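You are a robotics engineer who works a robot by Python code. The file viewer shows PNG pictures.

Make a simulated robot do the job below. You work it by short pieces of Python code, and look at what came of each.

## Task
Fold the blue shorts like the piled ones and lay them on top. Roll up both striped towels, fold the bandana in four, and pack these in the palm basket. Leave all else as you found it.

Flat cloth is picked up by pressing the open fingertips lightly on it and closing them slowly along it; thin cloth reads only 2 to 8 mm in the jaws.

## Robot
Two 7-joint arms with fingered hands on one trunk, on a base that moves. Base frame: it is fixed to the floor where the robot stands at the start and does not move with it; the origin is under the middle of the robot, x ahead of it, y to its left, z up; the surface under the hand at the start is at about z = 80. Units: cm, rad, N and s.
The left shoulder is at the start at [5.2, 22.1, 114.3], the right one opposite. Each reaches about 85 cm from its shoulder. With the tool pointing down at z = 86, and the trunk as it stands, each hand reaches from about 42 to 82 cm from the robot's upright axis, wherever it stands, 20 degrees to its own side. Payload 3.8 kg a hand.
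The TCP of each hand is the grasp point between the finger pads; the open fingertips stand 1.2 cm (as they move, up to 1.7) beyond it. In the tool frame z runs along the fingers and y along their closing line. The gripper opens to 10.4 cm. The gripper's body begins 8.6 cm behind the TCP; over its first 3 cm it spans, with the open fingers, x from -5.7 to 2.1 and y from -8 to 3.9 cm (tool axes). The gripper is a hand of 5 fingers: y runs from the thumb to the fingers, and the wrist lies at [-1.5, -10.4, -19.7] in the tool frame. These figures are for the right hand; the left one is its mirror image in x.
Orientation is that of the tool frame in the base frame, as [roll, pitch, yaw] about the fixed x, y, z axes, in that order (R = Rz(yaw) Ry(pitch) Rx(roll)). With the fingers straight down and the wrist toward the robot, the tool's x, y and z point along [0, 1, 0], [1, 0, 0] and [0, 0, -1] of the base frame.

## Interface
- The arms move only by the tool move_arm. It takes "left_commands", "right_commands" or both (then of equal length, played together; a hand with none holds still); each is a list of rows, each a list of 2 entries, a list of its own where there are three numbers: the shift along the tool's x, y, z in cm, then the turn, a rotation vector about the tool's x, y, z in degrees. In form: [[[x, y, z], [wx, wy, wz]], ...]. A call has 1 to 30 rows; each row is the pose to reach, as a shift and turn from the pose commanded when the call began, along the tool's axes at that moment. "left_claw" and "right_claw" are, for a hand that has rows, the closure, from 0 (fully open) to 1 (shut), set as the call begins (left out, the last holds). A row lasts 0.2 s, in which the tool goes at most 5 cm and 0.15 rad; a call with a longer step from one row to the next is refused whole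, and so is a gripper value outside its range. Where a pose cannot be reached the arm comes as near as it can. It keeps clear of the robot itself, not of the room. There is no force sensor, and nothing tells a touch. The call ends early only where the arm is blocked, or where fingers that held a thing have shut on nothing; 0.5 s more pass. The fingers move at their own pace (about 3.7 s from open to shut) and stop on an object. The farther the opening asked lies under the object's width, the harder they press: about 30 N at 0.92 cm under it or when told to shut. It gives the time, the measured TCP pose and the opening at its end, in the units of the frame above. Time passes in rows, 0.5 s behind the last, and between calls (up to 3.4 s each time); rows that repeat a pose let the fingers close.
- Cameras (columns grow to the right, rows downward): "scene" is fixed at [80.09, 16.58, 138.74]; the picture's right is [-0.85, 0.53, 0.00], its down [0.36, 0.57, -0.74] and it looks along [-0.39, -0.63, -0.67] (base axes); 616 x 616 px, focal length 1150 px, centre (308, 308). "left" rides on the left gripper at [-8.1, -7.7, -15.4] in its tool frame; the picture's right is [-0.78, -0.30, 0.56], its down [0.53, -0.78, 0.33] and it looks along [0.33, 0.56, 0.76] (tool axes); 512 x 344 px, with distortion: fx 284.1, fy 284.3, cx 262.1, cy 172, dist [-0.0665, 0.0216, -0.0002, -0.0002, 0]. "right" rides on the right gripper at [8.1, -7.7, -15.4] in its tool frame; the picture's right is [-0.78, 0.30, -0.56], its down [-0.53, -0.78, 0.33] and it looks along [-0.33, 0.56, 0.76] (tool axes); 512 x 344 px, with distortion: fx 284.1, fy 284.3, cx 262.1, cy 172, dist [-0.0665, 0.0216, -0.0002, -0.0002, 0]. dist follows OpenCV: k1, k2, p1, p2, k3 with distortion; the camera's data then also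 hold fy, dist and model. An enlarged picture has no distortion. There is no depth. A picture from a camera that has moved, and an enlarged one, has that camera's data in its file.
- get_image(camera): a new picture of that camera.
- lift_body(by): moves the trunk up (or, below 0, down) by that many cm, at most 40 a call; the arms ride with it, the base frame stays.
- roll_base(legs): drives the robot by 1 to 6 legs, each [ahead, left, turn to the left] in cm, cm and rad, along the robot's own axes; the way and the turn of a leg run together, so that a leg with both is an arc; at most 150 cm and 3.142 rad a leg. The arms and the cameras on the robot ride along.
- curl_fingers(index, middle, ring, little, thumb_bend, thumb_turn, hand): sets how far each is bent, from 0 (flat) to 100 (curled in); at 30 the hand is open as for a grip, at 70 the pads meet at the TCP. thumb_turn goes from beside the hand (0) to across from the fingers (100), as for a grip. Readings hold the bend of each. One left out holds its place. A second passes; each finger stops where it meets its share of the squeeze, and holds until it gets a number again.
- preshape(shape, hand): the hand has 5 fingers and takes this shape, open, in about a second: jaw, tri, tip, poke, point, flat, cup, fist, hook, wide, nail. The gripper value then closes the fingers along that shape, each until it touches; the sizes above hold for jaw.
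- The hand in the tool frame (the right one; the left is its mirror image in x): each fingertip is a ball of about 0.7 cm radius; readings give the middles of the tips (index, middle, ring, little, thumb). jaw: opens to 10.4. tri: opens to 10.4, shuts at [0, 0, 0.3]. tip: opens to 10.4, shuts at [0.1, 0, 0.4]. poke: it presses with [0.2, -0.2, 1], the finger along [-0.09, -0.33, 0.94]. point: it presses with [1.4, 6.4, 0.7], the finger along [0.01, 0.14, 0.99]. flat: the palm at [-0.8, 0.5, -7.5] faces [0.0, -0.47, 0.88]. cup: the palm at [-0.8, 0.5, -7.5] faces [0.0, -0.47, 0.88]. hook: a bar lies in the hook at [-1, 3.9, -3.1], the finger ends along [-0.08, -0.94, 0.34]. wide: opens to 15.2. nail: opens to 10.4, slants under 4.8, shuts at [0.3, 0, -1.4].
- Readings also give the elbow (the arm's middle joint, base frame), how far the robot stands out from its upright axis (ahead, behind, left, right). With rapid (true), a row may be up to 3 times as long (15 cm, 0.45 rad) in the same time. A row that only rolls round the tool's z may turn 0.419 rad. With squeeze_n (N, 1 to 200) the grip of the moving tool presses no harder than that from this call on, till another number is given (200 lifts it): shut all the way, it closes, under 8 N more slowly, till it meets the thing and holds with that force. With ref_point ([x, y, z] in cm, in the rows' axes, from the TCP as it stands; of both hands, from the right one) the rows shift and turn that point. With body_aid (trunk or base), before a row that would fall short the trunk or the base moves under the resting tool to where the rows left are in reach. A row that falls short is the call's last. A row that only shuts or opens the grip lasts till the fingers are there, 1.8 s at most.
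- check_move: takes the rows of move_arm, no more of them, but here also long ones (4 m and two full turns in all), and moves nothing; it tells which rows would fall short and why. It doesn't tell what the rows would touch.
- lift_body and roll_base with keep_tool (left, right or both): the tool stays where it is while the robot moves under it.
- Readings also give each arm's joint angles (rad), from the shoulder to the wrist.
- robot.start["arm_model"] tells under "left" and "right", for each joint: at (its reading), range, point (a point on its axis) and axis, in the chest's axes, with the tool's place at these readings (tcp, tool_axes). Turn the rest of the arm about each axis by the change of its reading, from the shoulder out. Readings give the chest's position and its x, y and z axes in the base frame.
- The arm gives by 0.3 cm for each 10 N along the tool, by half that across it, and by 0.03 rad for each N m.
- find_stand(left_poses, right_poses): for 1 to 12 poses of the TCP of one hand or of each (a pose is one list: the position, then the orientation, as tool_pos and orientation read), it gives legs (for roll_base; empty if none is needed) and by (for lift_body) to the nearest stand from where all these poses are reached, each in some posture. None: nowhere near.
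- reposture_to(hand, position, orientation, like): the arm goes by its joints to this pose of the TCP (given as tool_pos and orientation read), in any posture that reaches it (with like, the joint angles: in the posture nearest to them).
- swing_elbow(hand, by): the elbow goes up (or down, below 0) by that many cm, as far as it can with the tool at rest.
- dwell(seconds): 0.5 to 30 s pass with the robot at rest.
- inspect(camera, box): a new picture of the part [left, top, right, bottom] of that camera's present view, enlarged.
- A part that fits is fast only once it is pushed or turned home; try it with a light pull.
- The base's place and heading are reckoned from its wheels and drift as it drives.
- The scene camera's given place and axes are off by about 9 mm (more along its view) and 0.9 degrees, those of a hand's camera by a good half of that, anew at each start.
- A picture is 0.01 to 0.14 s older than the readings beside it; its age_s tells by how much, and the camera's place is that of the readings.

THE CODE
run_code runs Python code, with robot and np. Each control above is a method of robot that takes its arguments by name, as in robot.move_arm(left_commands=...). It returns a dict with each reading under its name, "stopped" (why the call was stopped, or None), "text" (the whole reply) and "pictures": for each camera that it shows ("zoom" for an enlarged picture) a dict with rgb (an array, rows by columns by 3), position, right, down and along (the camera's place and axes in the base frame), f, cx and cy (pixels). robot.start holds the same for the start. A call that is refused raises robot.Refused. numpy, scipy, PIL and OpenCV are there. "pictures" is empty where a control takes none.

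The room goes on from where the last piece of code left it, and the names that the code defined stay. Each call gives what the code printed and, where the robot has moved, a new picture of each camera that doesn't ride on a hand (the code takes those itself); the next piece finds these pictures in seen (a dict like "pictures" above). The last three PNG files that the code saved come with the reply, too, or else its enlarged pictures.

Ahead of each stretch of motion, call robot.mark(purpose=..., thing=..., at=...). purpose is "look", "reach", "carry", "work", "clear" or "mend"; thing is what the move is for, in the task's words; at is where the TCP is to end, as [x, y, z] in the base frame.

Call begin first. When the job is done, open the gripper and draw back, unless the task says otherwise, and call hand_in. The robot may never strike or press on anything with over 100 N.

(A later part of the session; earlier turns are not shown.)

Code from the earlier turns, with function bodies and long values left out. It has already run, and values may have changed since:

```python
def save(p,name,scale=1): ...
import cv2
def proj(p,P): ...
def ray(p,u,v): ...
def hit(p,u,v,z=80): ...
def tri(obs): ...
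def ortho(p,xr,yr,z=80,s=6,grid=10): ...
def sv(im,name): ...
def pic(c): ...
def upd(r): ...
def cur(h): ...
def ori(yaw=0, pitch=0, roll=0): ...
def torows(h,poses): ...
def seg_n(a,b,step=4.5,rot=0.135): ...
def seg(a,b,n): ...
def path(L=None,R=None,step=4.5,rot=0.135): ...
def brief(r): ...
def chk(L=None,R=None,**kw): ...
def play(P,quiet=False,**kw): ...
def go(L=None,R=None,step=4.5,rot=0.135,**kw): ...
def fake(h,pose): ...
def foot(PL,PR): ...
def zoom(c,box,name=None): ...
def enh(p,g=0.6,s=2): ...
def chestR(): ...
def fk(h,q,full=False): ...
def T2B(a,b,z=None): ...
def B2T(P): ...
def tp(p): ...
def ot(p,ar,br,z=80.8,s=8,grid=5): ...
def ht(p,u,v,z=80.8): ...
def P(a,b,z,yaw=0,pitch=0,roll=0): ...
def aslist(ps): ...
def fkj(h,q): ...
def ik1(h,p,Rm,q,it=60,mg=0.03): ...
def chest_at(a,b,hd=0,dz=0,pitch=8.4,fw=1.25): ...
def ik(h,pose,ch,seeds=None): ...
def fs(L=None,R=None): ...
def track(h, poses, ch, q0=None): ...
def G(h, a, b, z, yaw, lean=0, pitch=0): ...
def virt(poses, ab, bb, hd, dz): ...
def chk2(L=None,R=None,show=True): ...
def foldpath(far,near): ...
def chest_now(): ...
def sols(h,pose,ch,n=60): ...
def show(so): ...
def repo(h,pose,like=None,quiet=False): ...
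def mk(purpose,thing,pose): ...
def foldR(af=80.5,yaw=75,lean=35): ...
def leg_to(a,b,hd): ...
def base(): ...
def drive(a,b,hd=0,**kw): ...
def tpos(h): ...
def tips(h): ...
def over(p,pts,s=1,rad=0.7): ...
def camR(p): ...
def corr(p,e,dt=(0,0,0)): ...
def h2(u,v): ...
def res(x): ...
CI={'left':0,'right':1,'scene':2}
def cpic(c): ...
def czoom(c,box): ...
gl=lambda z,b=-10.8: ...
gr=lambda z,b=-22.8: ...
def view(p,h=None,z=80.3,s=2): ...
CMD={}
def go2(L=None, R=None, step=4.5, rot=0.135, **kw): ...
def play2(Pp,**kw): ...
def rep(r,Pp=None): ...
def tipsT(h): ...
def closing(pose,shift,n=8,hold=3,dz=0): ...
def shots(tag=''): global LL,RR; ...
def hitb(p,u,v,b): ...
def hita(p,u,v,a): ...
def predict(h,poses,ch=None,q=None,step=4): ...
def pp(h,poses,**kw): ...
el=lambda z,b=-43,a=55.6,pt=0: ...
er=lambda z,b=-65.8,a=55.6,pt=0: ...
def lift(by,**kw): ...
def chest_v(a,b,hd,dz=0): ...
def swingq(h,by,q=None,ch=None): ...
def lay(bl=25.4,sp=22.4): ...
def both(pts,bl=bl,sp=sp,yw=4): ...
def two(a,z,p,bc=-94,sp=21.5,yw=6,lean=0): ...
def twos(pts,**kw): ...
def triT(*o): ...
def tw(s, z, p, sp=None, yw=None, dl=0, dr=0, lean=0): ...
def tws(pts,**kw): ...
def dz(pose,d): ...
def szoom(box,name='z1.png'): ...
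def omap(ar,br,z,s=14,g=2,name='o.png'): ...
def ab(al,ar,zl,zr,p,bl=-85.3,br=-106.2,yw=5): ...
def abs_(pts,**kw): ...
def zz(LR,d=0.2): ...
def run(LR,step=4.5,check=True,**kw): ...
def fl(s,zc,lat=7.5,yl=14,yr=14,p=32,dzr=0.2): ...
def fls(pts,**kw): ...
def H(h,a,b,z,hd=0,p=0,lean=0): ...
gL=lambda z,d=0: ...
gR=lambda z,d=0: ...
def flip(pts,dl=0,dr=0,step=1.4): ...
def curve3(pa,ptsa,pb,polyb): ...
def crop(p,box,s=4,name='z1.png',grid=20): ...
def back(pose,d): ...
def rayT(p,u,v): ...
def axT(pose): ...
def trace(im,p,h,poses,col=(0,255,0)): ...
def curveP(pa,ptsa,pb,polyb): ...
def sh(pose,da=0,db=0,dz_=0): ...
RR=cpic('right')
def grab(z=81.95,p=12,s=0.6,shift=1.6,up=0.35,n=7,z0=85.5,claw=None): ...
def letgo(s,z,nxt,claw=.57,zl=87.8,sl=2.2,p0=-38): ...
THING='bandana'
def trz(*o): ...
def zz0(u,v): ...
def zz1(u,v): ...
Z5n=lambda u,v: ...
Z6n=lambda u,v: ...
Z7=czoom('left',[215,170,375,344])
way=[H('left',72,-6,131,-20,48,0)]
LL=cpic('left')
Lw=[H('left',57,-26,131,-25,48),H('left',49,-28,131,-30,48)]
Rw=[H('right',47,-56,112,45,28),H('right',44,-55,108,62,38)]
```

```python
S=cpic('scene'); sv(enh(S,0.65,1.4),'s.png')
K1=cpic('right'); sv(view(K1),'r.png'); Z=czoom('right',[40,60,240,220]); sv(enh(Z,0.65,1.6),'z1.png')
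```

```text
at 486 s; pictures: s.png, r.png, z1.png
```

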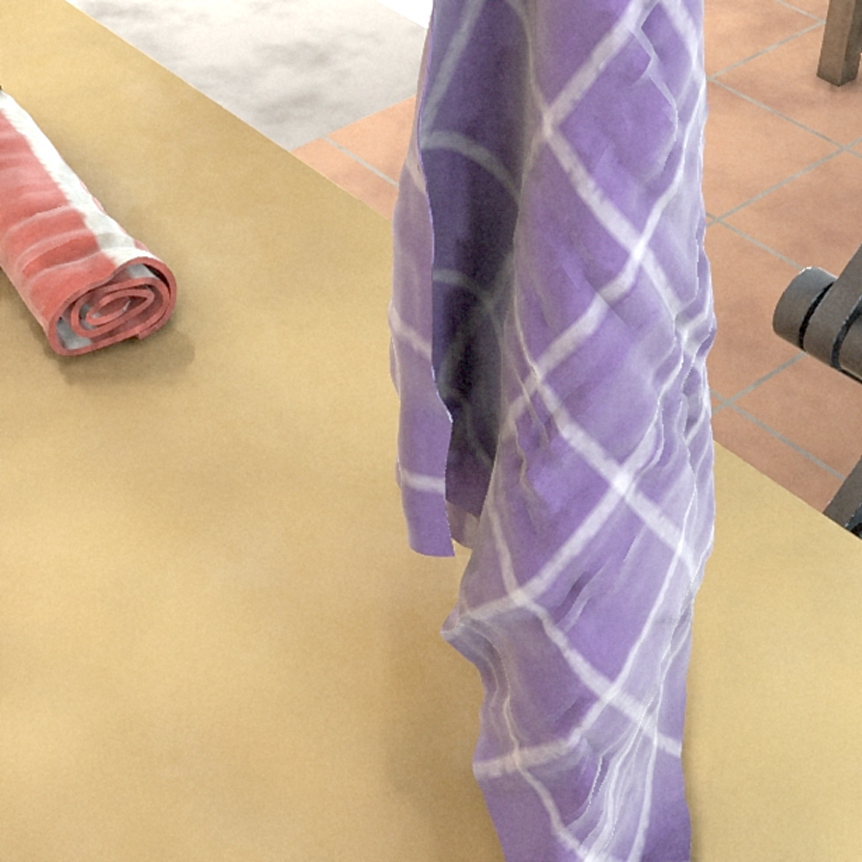

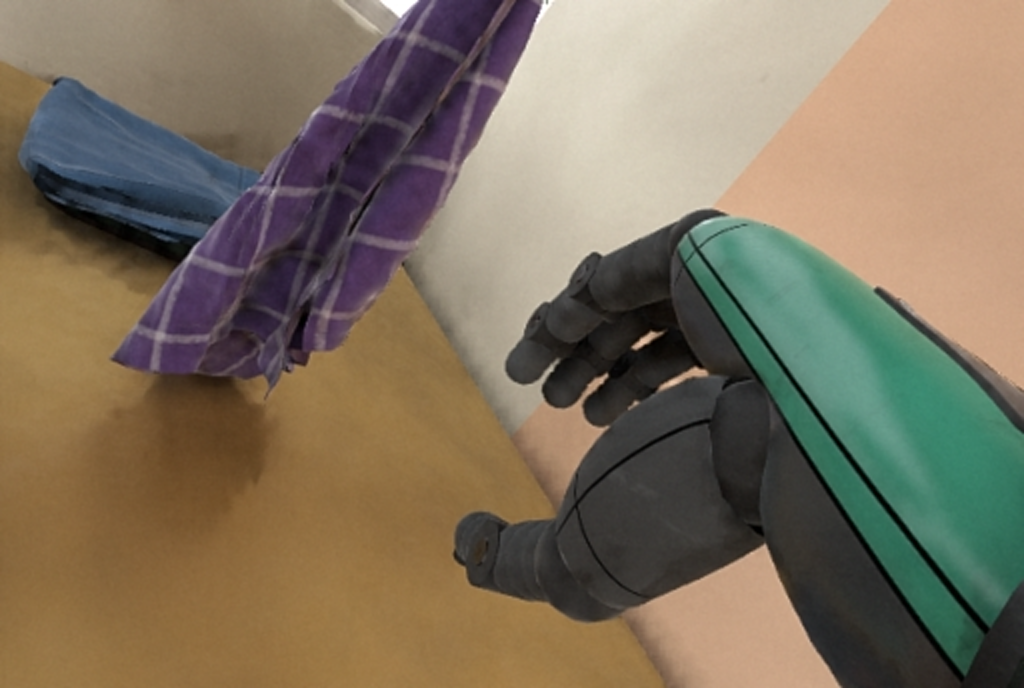

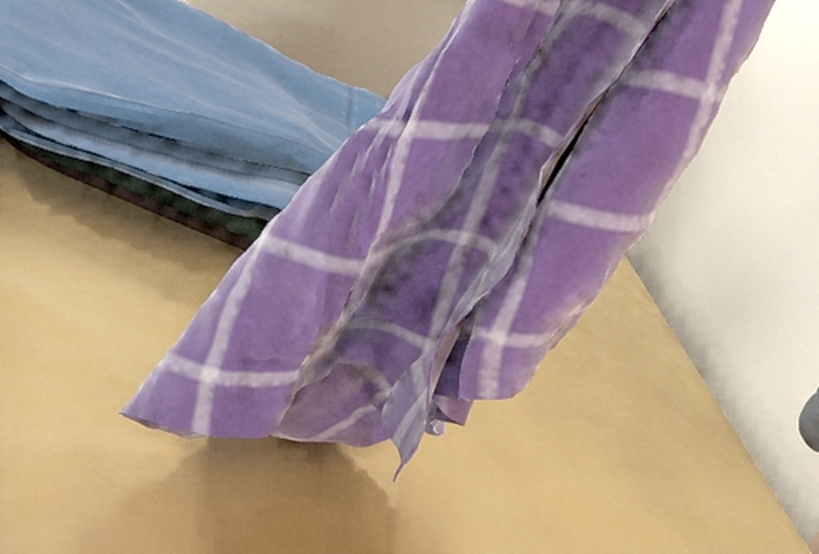

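```python
K1=cpic('right'); sv(view(K1),'l.png')
print(B2T(np.array(K1['position'])))
for b in (-40,-37,-34,-31): print(hitb(K1,*h2(267,400),b))
pre=H('right',41,-46,103,-15,0,-65); print(axT(pre))
Rw=[H('right',42.5,-51,106,25,22,-35),pre]
pp('right',Rw+[H('right',45,-35,99,-25,0,-65)]); chk2(None,Rw)
```

```text
[ 30.25590754 -64.4475186  115.14252633]
[ 44.5 -40.   96.3]
[ 46.2 -37.   94. ]
[ 48.  -34.   91.7]
[ 49.7 -31.   89.4]
[[ 0.11  0.41  0.91]
 [ 0.97 -0.26  0.  ]
 [ 0.23  0.88 -0.42]]
right [([4, -82, 116], True), ([2, -82, 117], True), ([13, -77, 104], True)] q [ 0.83  1.02 -1.06  2.33  0.09 -0.85  2.39]
every row is in reach
at 486 s; pictures: scene, l.png
```

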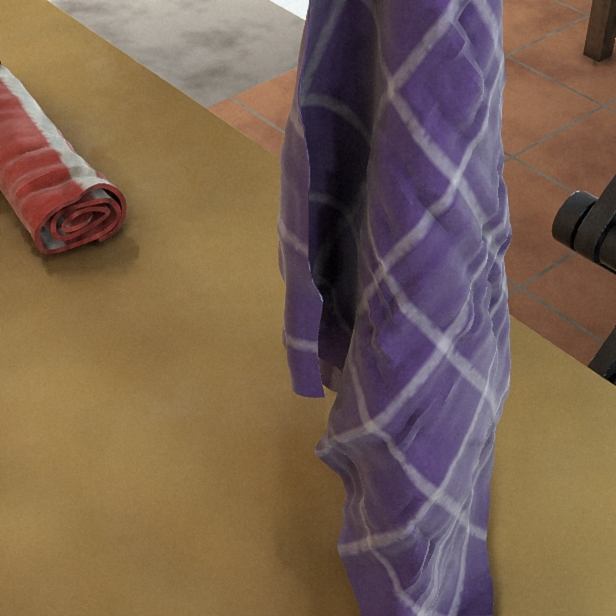

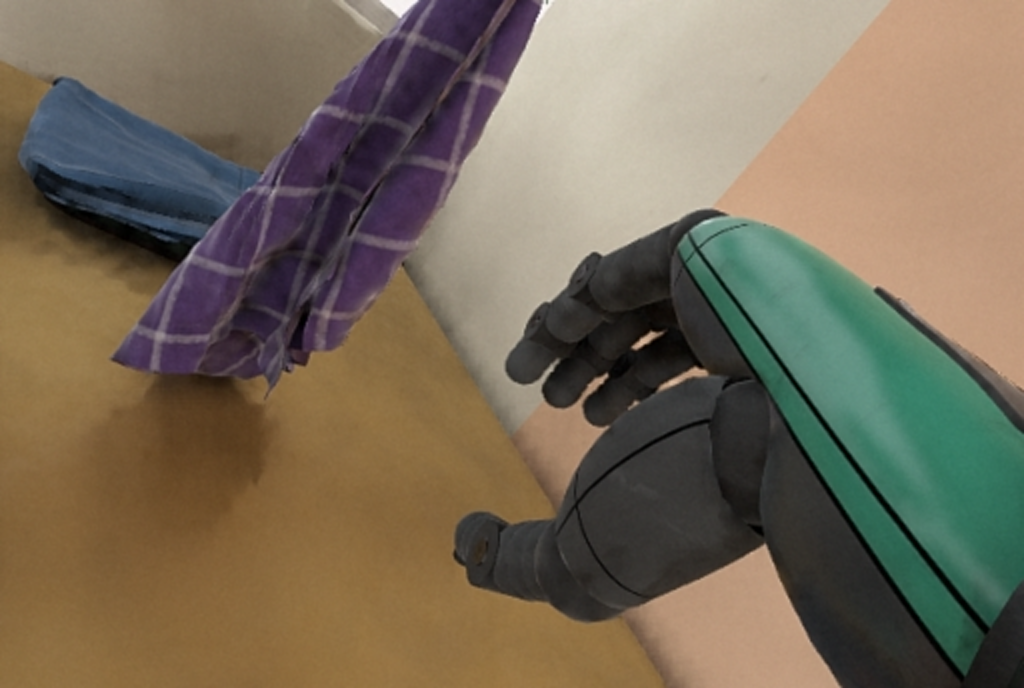

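```python
import inspect as _i
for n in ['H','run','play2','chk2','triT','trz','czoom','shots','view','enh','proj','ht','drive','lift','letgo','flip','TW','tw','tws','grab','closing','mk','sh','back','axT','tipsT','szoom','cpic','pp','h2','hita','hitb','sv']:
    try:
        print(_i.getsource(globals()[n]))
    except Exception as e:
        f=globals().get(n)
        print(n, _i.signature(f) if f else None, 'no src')
print(base(), tpos('left'), tpos('right'))
```

```text
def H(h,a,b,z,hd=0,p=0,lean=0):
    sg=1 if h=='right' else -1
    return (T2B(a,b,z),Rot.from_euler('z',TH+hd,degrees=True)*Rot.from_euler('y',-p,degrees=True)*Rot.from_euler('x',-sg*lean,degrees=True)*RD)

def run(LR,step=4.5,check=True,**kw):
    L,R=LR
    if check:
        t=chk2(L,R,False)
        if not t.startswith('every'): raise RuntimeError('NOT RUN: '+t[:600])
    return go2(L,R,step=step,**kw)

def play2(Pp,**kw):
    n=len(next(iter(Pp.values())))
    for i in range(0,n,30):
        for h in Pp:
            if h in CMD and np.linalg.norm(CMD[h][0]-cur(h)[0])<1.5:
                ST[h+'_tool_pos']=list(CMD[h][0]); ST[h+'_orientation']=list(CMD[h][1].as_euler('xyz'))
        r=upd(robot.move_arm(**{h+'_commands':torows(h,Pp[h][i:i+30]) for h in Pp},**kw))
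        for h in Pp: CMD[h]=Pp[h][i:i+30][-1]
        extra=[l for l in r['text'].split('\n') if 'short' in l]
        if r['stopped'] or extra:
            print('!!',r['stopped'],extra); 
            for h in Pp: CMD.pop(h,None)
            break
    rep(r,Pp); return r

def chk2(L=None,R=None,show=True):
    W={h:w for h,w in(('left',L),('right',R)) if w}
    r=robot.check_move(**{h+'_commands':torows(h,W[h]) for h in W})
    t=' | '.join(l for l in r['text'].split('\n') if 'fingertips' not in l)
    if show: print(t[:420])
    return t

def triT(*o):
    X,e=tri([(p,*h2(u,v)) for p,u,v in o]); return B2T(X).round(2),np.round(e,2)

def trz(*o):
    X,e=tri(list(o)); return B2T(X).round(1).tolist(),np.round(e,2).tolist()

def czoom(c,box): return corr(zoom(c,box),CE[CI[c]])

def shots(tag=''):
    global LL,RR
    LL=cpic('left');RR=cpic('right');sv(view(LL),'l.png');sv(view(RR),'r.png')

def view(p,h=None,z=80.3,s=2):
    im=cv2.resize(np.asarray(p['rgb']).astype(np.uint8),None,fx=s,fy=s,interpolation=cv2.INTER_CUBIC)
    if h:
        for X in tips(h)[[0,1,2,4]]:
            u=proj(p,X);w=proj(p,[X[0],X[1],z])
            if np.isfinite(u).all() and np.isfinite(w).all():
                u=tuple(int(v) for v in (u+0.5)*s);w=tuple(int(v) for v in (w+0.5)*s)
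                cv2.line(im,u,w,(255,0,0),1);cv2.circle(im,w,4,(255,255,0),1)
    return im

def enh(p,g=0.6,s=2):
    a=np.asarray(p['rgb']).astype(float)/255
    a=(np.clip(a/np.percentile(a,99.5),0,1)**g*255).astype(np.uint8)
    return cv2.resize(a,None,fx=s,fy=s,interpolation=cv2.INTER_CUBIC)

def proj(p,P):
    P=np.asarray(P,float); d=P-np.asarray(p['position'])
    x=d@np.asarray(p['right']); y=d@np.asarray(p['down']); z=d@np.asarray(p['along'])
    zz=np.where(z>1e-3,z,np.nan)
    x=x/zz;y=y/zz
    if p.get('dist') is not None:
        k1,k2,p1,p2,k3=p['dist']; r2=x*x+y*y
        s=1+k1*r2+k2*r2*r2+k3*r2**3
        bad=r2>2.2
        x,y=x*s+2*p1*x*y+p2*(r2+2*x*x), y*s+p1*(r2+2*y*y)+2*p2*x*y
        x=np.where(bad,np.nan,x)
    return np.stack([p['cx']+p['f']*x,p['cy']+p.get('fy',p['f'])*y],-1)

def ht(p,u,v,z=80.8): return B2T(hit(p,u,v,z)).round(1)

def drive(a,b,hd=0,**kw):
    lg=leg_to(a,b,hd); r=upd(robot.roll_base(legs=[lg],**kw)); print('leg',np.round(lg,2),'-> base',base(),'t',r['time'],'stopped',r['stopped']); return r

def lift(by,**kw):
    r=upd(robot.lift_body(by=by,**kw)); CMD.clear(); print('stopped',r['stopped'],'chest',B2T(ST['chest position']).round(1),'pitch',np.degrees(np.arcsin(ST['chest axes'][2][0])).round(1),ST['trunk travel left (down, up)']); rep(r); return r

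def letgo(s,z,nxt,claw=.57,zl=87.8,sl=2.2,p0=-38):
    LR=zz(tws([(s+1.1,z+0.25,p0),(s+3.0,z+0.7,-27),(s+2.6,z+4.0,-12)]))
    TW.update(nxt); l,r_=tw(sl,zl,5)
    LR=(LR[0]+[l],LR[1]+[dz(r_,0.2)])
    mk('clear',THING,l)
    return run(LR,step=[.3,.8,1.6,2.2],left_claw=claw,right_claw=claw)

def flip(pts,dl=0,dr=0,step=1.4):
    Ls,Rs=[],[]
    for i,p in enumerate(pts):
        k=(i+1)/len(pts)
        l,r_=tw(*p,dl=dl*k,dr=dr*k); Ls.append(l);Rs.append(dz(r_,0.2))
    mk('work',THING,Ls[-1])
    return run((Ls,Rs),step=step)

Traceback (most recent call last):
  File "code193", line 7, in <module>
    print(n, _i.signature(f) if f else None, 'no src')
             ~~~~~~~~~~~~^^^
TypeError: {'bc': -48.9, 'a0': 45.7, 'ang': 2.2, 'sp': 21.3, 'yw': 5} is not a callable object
at 486 s; pictures: none, as the robot has not moved
```

```python
print(base(), tpos('left'), tpos('right'))
shots()
S0=cpic('scene') if 'scene' in CI else None
```

```text
(np.float64(-4.47), np.float64(-31.03), np.float64(0.17)) [ 49.01 -27.89 130.92] [ 43.97 -54.96 108.  ]
at 486 s; pictures: l.png, r.png
```

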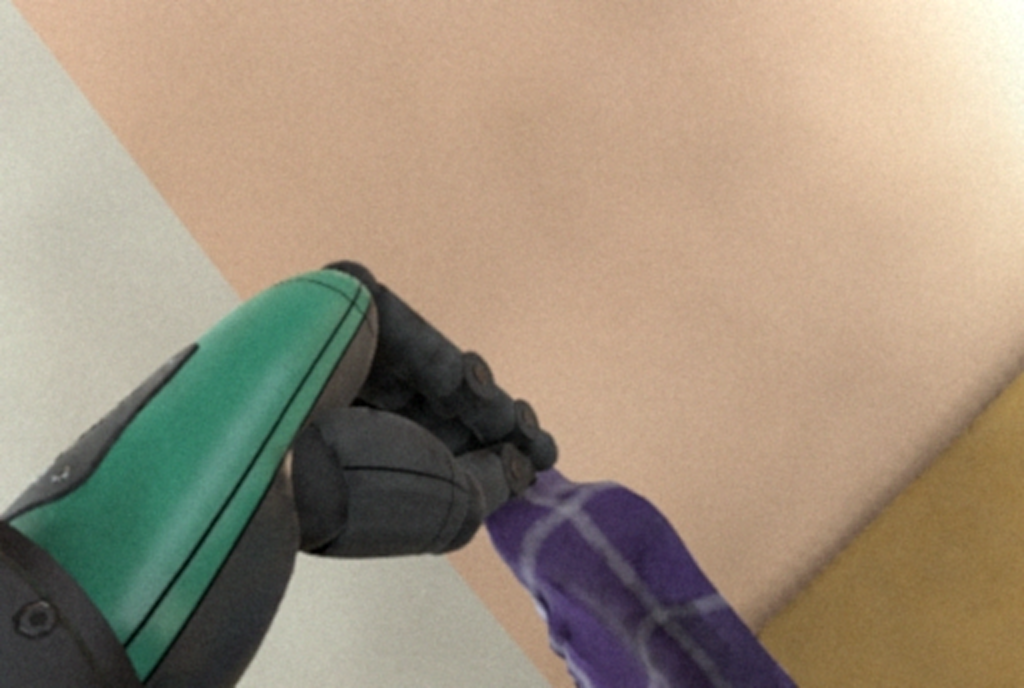

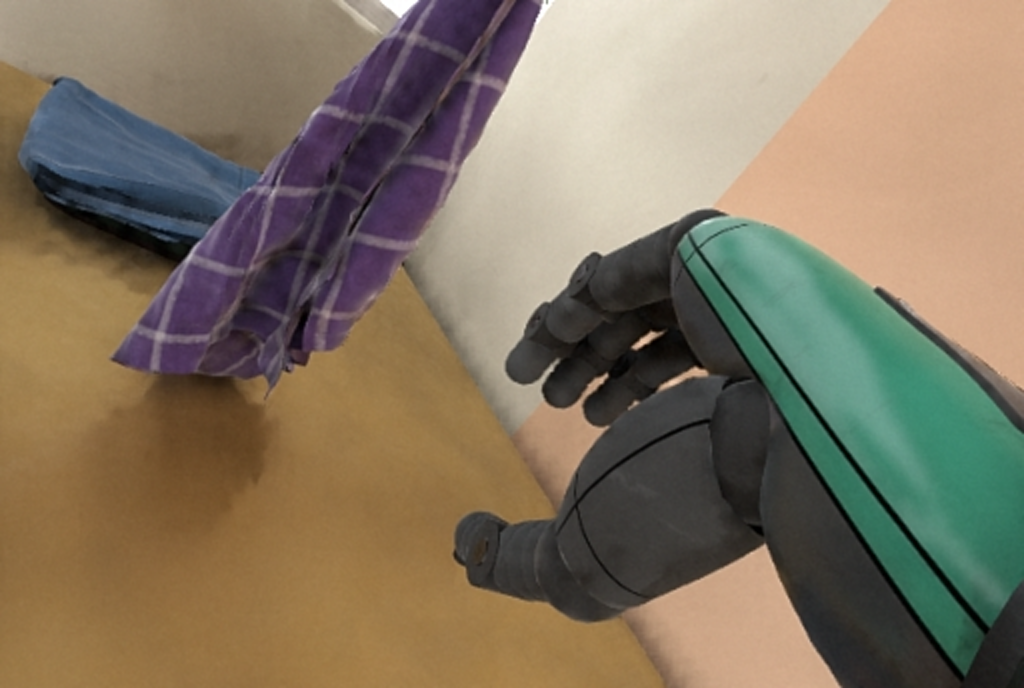

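```python
K1=RR
S1=cpic('scene'); sv(enh(S1,0.8,1.5),'s.png')
z1=czoom('right',[40,100,220,220]); sv(enh(z1,0.6,2),'z1.png')
print(z1['rgb'].shape)
```

```text
(346, 512, 3)
at 486 s; pictures: s.png, z1.png
```

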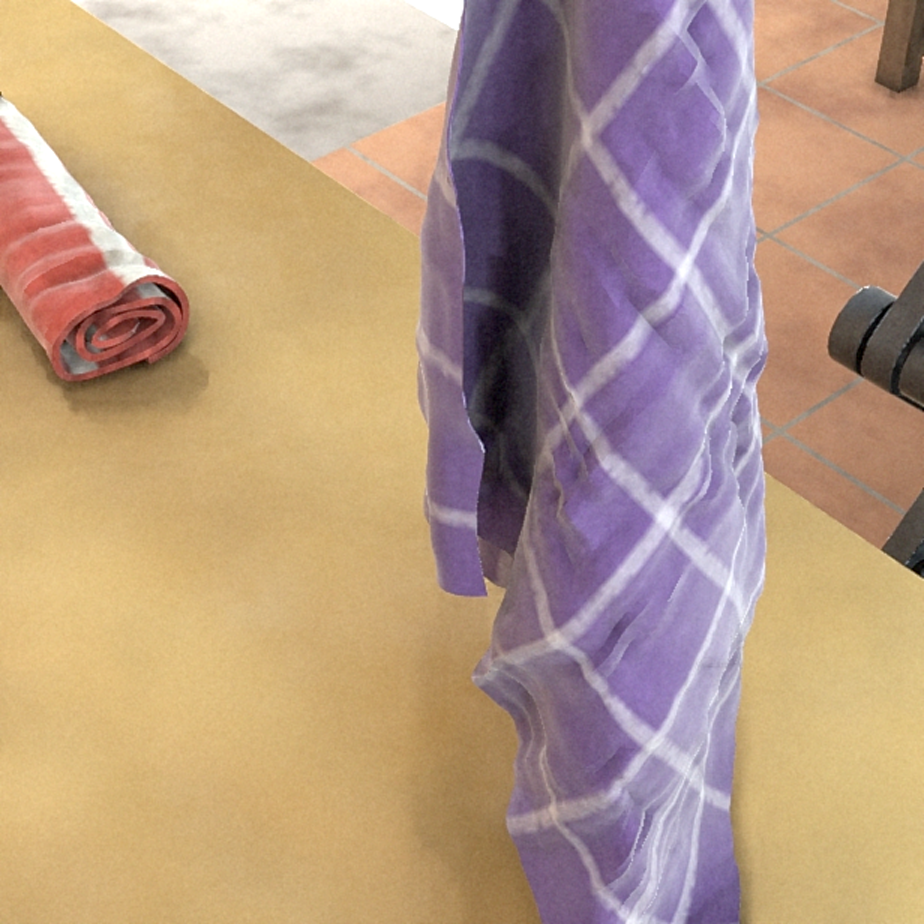

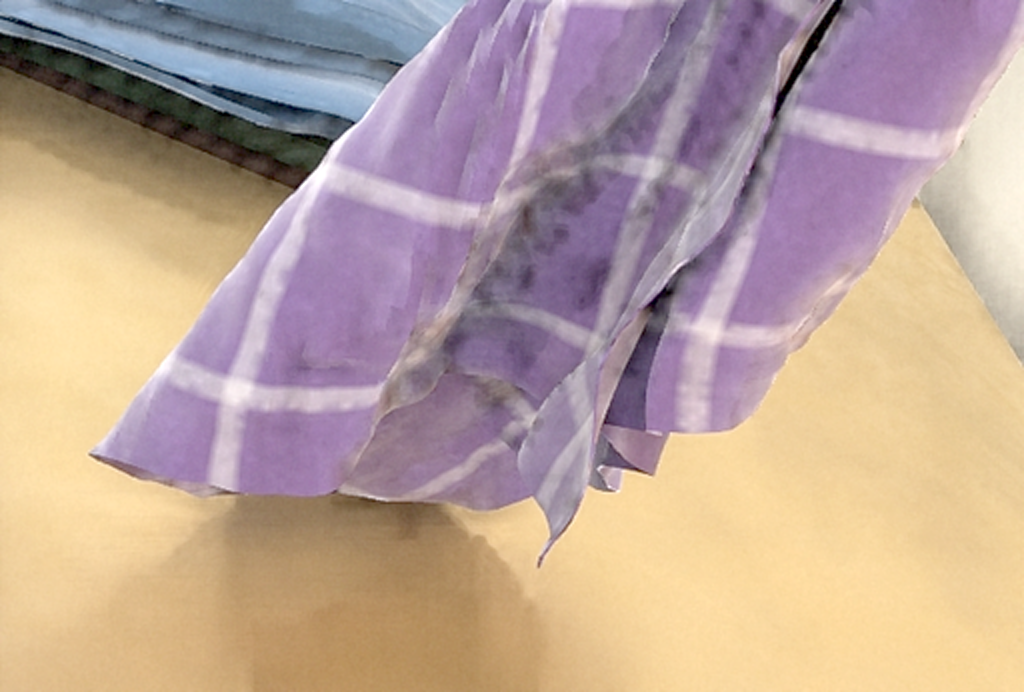

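```python
pre=H('right',41,-46,103,-15,0,-65)
Rw=[H('right',42.5,-51,106,25,22,-35), pre]
mk('reach',THING,pre)
r=run((None,Rw),step=3,right_claw=.62)
K2=cpic('right'); sv(view(K2),'r.png')
S2=cpic('scene'); sv(enh(S2,0.8,1.5),'s.png')
```

```text
t 489.3
  left [ 49.02 -27.88 130.99] err [ 0.02  0.12 -0.01] 0.3deg w 0.0 elbowT [ 25.   7. 114.] bend [70.0, 71.0, 72.0, 71.0, 70.0, 100.0]
  right [ 40.97 -45.88 103.  ] err [-0.03  0.12  0.  ] 0.3deg w 4.01 elbowT [  2. -82. 117.] bend [55.0, 55.0, 55.0, 54.0, 54.0, 100.0]
at 489 s; pictures: scene, r.png, s.png
```

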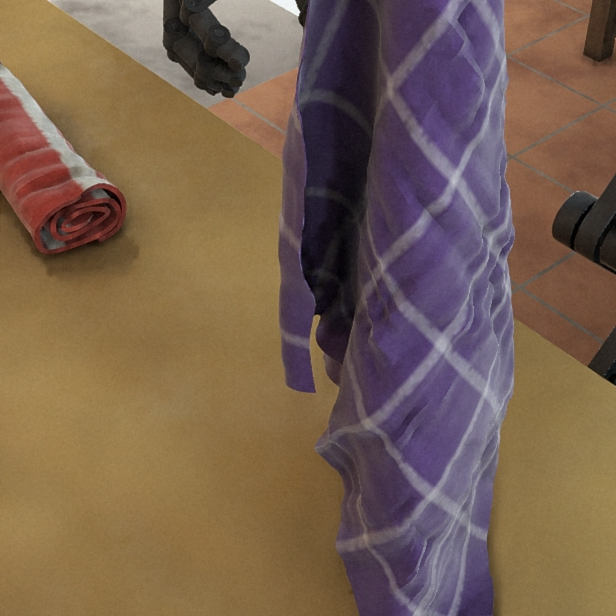

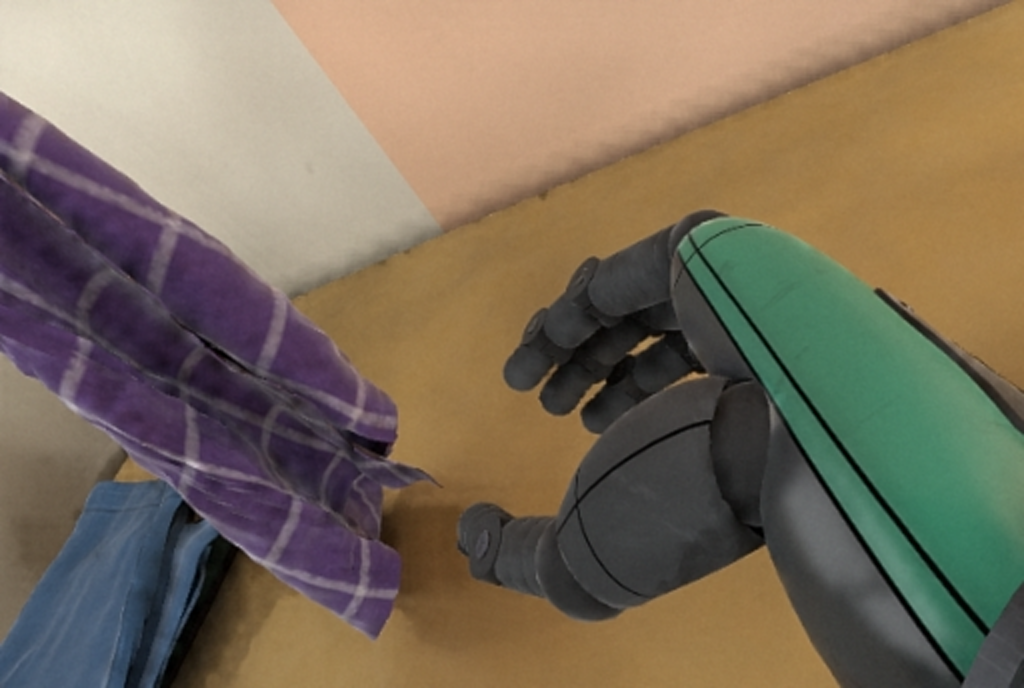

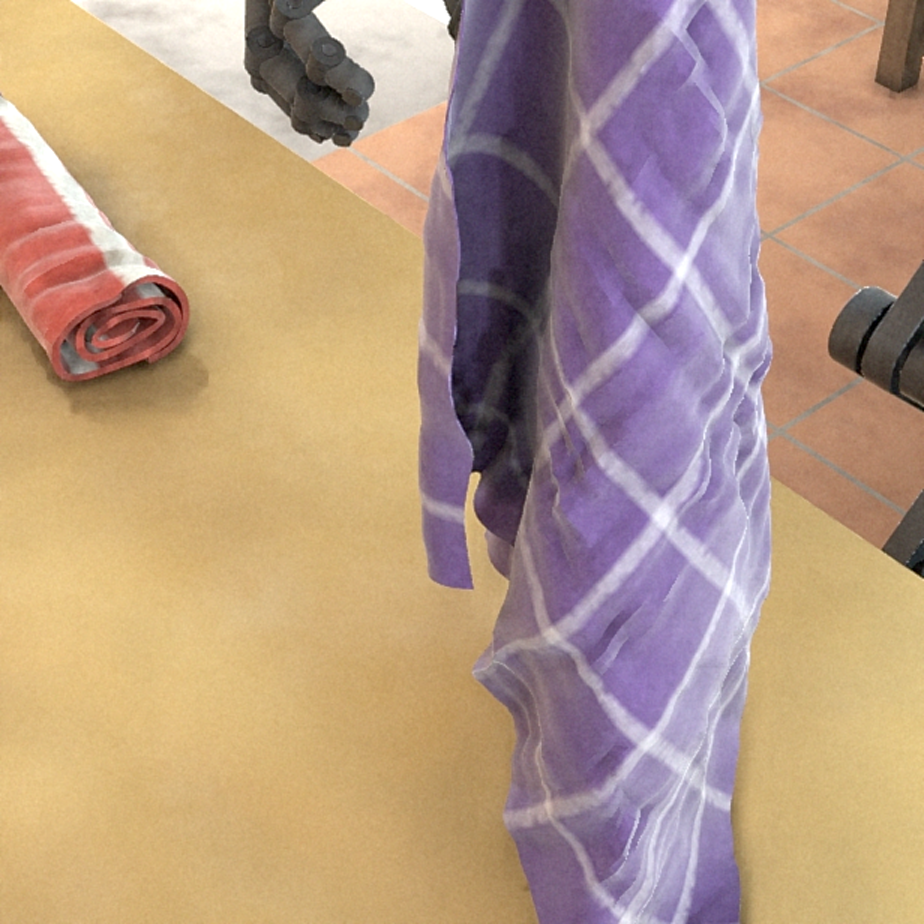

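```python
z2=czoom('right',[110,180,250,280]); sv(enh(z2,0.6,2),'z1.png')
print(triT((K1,267,400),(K2,442,487)))
print(triT((K1,111,359),(K2,376,639)))
print(axT(pre))
print(B2T(K2['position']))
```

```text
(array([ 48.61, -32.85,  90.8 ]), array([0.01, 0.01]))
(array([ 41.  , -25.36,  85.63]), array([0.39, 0.39]))
[[ 0.11  0.41  0.91]
 [ 0.97 -0.26  0.  ]
 [ 0.23  0.88 -0.42]]
[ 31.33215588 -53.86532189 116.25515834]
at 489 s; pictures: z1.png
```

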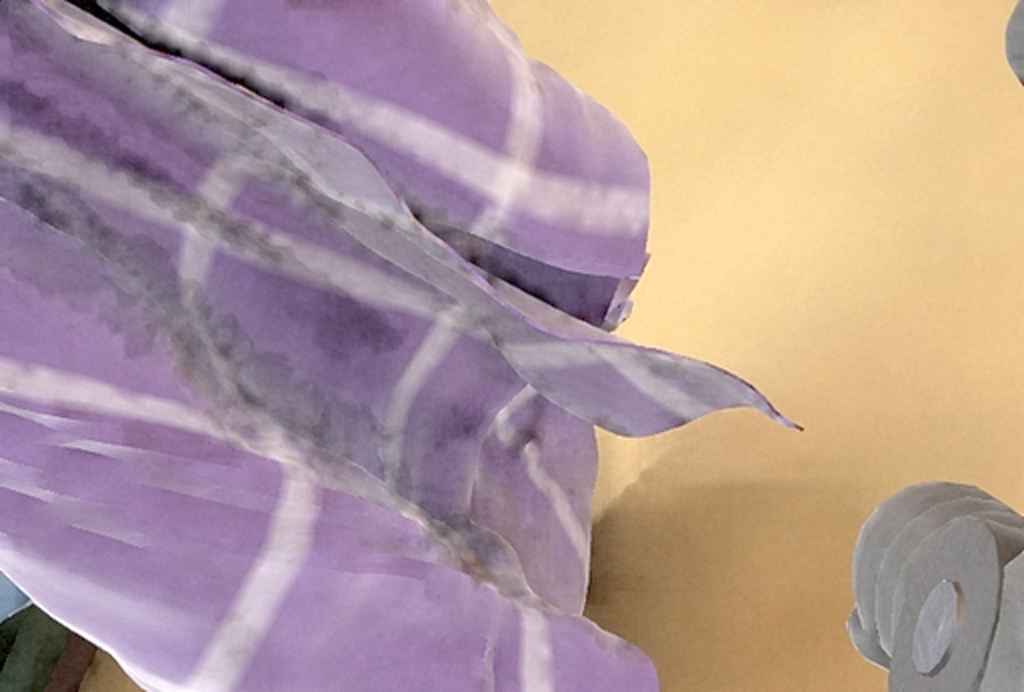

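```python
print(B2T(K1['position']).round(1))
im=enh(S2,0.8,1.5).copy()
for X,c in [((48.61,-32.85,90.8),(255,0,0)),((41,-25.36,85.63),(0,255,0))]:
    u=(proj(S2,T2B(*X))+0.5)*1.5; print(u); cv2.circle(im,(int(u[0]),int(u[1])),6,c,2)
for z in range(86,104,2):
    X=ht(K2,*h2(442,487),z); u=(proj(S2,T2B(*X))+0.5)*1.5; print(X,u.round()); cv2.circle(im,(int(u[0]),int(u[1])),2,(255,255,0),-1)
    X=ht(K2,*h2(376,639),z); u=(proj(S2,T2B(*X))+0.5)*1.5; cv2.circle(im,(int(u[0]),int(u[1])),2,(0,255,255),-1)
sv(im,'s.png')
print(trz((S2,473/1.5,588/1.5),(K2,*h2(395,443))))
```

```text
[ 30.3 -64.4 115.1]
[469.8841149  518.38633408]
[725.13438896 620.35979159]
[ 51.9 -28.9  86. ] [472. 696.]
[ 50.5 -30.5  88. ] [472. 622.]
[ 49.1 -32.2  90. ] [471. 547.]
[ 47.8 -33.8  92. ] [470. 475.]
[ 46.4 -35.5  94. ] [469. 401.]
[ 45.1 -37.1  96. ] [467. 330.]
[ 43.7 -38.8  98. ] [466. 257.]
[ 42.4 -40.4 100. ] [465. 187.]
[ 41.  -42.1 102. ] [464. 115.]
([51.9, -29.0, 92.1], [0.13, 0.13])
at 489 s; pictures: s.png
```

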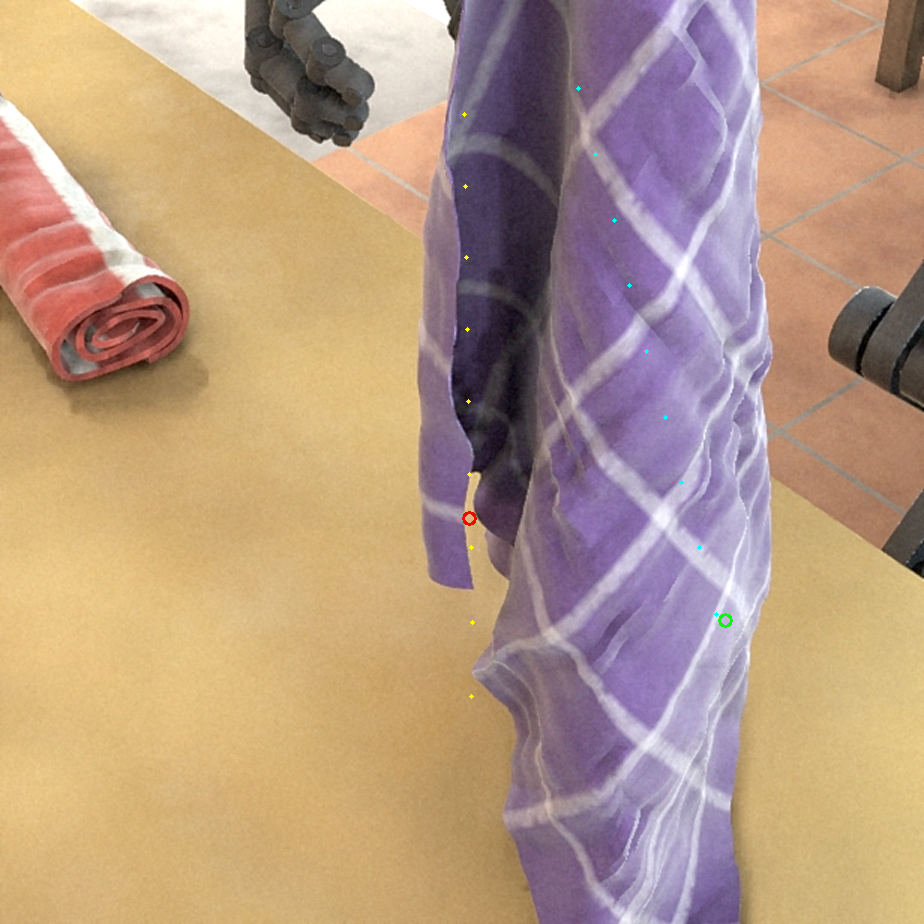

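```python
print('corner',triT((z1,540,567),(z2,802,429)))
print('side edge'); curve3(z2,[(750,385),(680,355),(600,338),(530,325),(470,270),(410,212),(365,155),(280,105),(190,62)],z1,[(540,567),(550,545),(575,515),(590,470),(597,410),(603,365),(640,305),(690,262),(735,210),(765,140),(785,70),(830,0)])
print('bottom edge'); curve3(z2,[(750,405),(700,418),(640,437),(590,422),(540,395),(505,350)],z1,[(540,567),(549,535),(540,505),(520,468),(525,435),(545,400),(575,370),(595,345)])
print('channel bottom'); curve3(z2,[(640,278),(650,200),(648,160),(590,90)],z1,[(648,430),(700,433),(745,425),(770,385),(800,340),(870,265)])
```

```text
corner (array([ 48.45, -33.06,  90.93]), array([0.02, 0.02]))
side edge
(750, 385) -> [576. 513.] [ 48.1 -33.5  93.1] 0.0
(680, 355) -> [596. 422.] [ 46.1 -35.4  97. ] 0.0
(600, 338) -> [608. 358.] [ 45.5 -35.4  98.7] 0.01
(530, 325) -> [618. 340.] [ 46.8 -32.8  97.8] 0.0
(470, 270) -> [655. 292.] [ 46.8 -33.   99.4] 0.01
(410, 212) -> [694. 258.] [ 47.5 -32.3 100.3] 0.01
(365, 155) -> [729. 216.] [ 47.2 -33.1 101.9] 0.0
(280, 105) -> [758. 158.] [ 46.9 -33.3 103.6] 0.0
(190, 62) -> [778.  93.] [ 46.2 -33.8 105.4] 0.0
bottom edge
(750, 405) -> [555. 390.] [ 42.7 -39.8 100.1] 0.0
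(700, 418) -> [548. 398.] [ 43.8 -37.6  98.6] 0.0
(640, 437) -> [537. 415.] [ 45.7 -33.8  95.7] 0.0
(590, 422) -> [549. 396.] [ 46.5 -32.2  95.3] 0.0
(540, 395) -> [570. 375.] [ 47.5 -30.6  95.2] 0.0
(505, 350) -> [595. 345.] [ 47.5 -30.9  96.4] 0.08
channel bottom
(640, 278) -> [654. 430.] [ 49.1 -32.7  95.6] 0.0
(650, 200) -> [711. 431.] [ 50.  -33.3  96.4] 0.01
(648, 160) -> [739. 426.] [ 50.4 -33.5  96.9] 0.01
(590, 90) -> [782. 366.] [ 49.8 -34.5  99.4] 0.0
at 489 s; pictures: none, as the robot has not moved
```

```python
G=H('right',47.8,-32.3,93.3,-20,0,-76)
pre2=back(G,8)
print(B2T(pre2[0])); chk2(None,[pre2,G]); pp('right',[pre2,G])
mk('reach',THING,pre2)
r=run((None,[pre2]),step=2.5)
K3=cpic('right'); im=trace(view(K3),K3,'right',[G]); sv(im,'r.png')
S3=cpic('scene')
```

```text
[ 45.14511453 -39.59423787  95.23537516]
every row is in reach
right [([8, -79, 106], True), ([13, -74, 101], True)] q [ 0.77  0.9  -1.17  2.05 -0.39 -0.51  2.8 ]
t 490.8
  left [ 49.03 -27.89 131.01] err [0.03 0.11 0.01] 0.3deg w 0.0 elbowT [ 25.   7. 114.] bend [70.0, 71.0, 72.0, 71.0, 70.0, 100.0]
  right [ 45.09 -39.49  95.2 ] err [-0.06  0.1  -0.04] 0.4deg w 4.01 elbowT [  7. -79. 103.] bend [55.0, 55.0, 55.0, 54.0, 54.0, 100.0]
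at 491 s; pictures: scene, r.png
```

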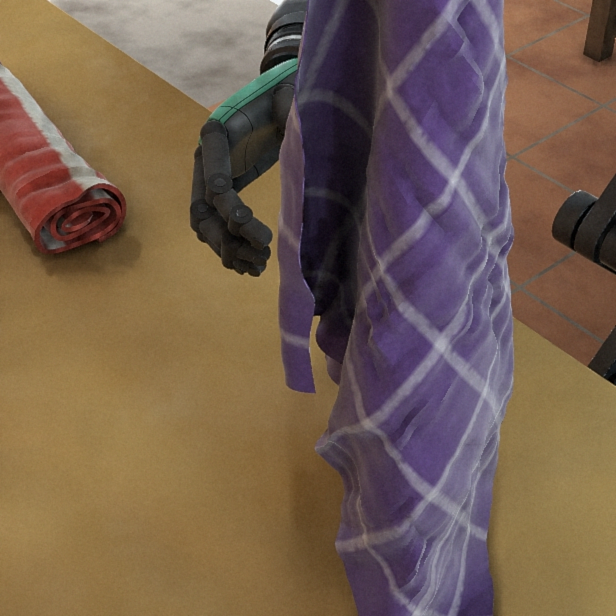

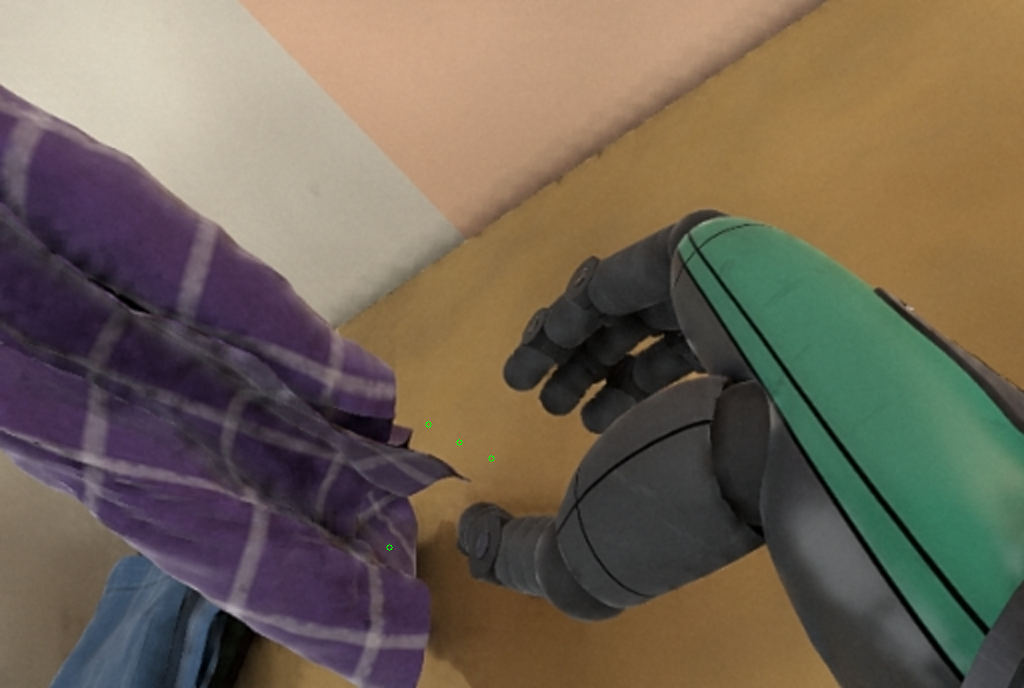

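```python
z3=czoom('right',[130,185,270,280]); sv(enh(z3,0.6,2),'z1.png')
print(B2T(K3['position']).round(1))
print(triT((K1,267,400),(K2,442,487),(K3,470,480)))
print(triT((K2,442,487),(K3,470,480)))
print(triT((K1,267,400),(K3,470,480)))
print(triT((K1,305,350),(K2,395,443),(K3,392,417)))
```

```text
[ 34.  -48.7 106.3]
(array([ 48.15, -33.66,  91.62]), array([0.16, 0.16, 0.2 ]))
(array([ 47.38, -34.51,  92.66]), array([0.12, 0.12]))
(array([ 47.97, -34.03,  91.89]), array([0.16, 0.16]))
(array([ 48.29, -33.83,  96.48]), array([0.17, 0.18, 0.17]))
at 491 s; pictures: z1.png
```

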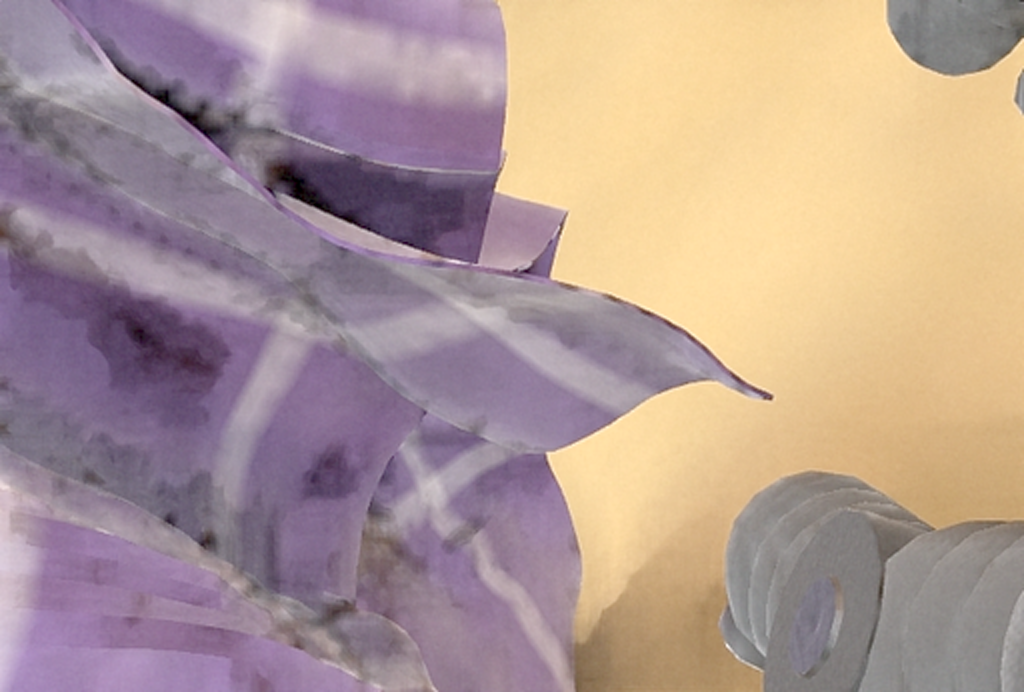

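```python
print('tip',triT((z1,540,567),(z2,802,429),(z3,773,398)), triT((z1,540,567),(z3,773,398)))
print('line2 end',triT((z2,698,413),(z3,636,402)),triT((z1,545,505),(z3,636,402)))
print('cross',triT((z2,618,358),(z3,470,308)),triT((z1,583,425),(z3,470,308)))
print('bottom bulge',triT((z2,635,437),(z3,545,452)),triT((z1,520,466),(z3,545,452)))
im=enh(z3,0.6,2).copy()
def circ(im,p,X,c,r=5):
    u=(proj(p,T2B(*X))+0.5)*2; cv2.circle(im,(int(u[0]),int(u[1])),r,c,2)
for X,c in [((48,-34,92),(255,0,0)),((48,-34,94),(255,128,0)),((48.6,-32.3,94),(0,255,0)),((49.2,-30.6,94),(0,0,255))]: circ(im,z3,X,c)
im1=enh(z1,0.6,2).copy()
for X,c in [((48,-34,92),(255,0,0)),((48,-34,94),(255,128,0)),((48.6,-32.3,94),(0,255,0)),((49.2,-30.6,94),(0,0,255))]: circ(im1,z1,X,c)
sv(im,'z1.png'); sv(im1,'z2.png')
```

```text
tip (array([ 48.08, -33.71,  91.6 ]), array([0.15, 0.12, 0.17])) (array([ 47.88, -34.08,  91.86]), array([0.14, 0.14]))
line2 end (array([ 48.33, -31.97,  92.45]), array([0.14, 0.14])) (array([ 47.63, -33.  ,  92.98]), array([0.17, 0.17]))
cross (array([ 47.42, -32.89,  95.71]), array([0.07, 0.07])) (array([ 46.76, -33.84,  96.08]), array([0.19, 0.19]))
bottom bulge (array([ 47.92, -30.81,  92.74]), array([0.11, 0.11])) (array([ 46.76, -32.49,  93.65]), array([0.24, 0.24]))
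at 491 s; pictures: z1.png, z2.png
```

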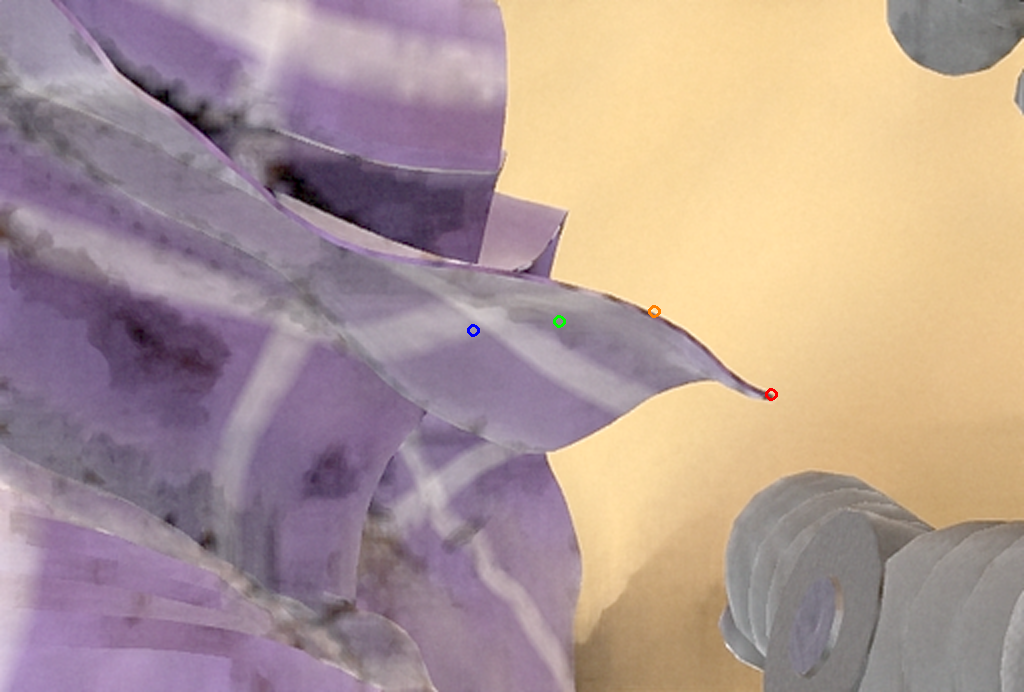

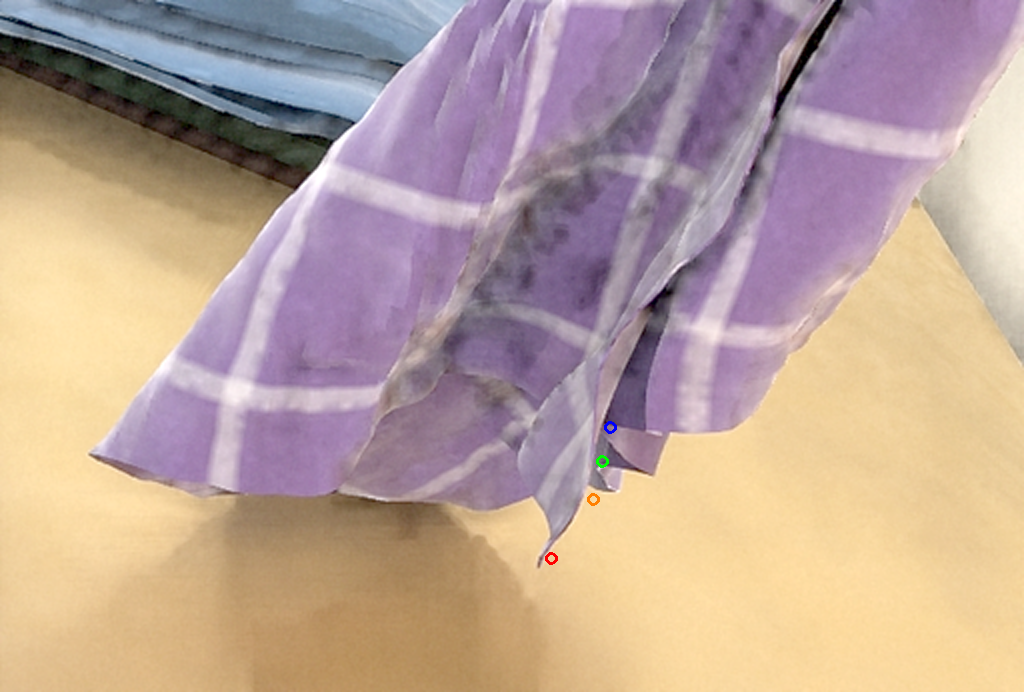

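```python
G=H('right',47.6,-32.5,94.2,-16,0,-78)
mk('reach',THING,G)
r=run((None,[G]),step=1.8)
K4=cpic('right'); z4=czoom('right',[170,160,320,300]); sv(enh(z4,0.6,2),'z1.png'); print(tipsT('right'))
```

```text
t 492.2
  left [ 49.04 -27.89 130.99] err [ 0.04  0.11 -0.01] 0.3deg w 0.0 elbowT [ 25.   7. 114.] bend [70.0, 71.0, 72.0, 71.0, 70.0, 100.0]
  right [ 47.54 -32.39  94.24] err [-0.06  0.11  0.04] 0.3deg w 4.01 elbowT [ 11. -74.  99.] bend [55.0, 55.0, 55.0, 54.0, 54.0, 100.0]
[[ 50.29 -32.6   94.78]
 [ 50.2  -32.92  93.1 ]
 [ 49.95 -33.61  91.57]
 [ 49.86 -35.17  90.36]
 [ 44.94 -31.35  94.21]]
at 493 s; pictures: scene, z1.png
```

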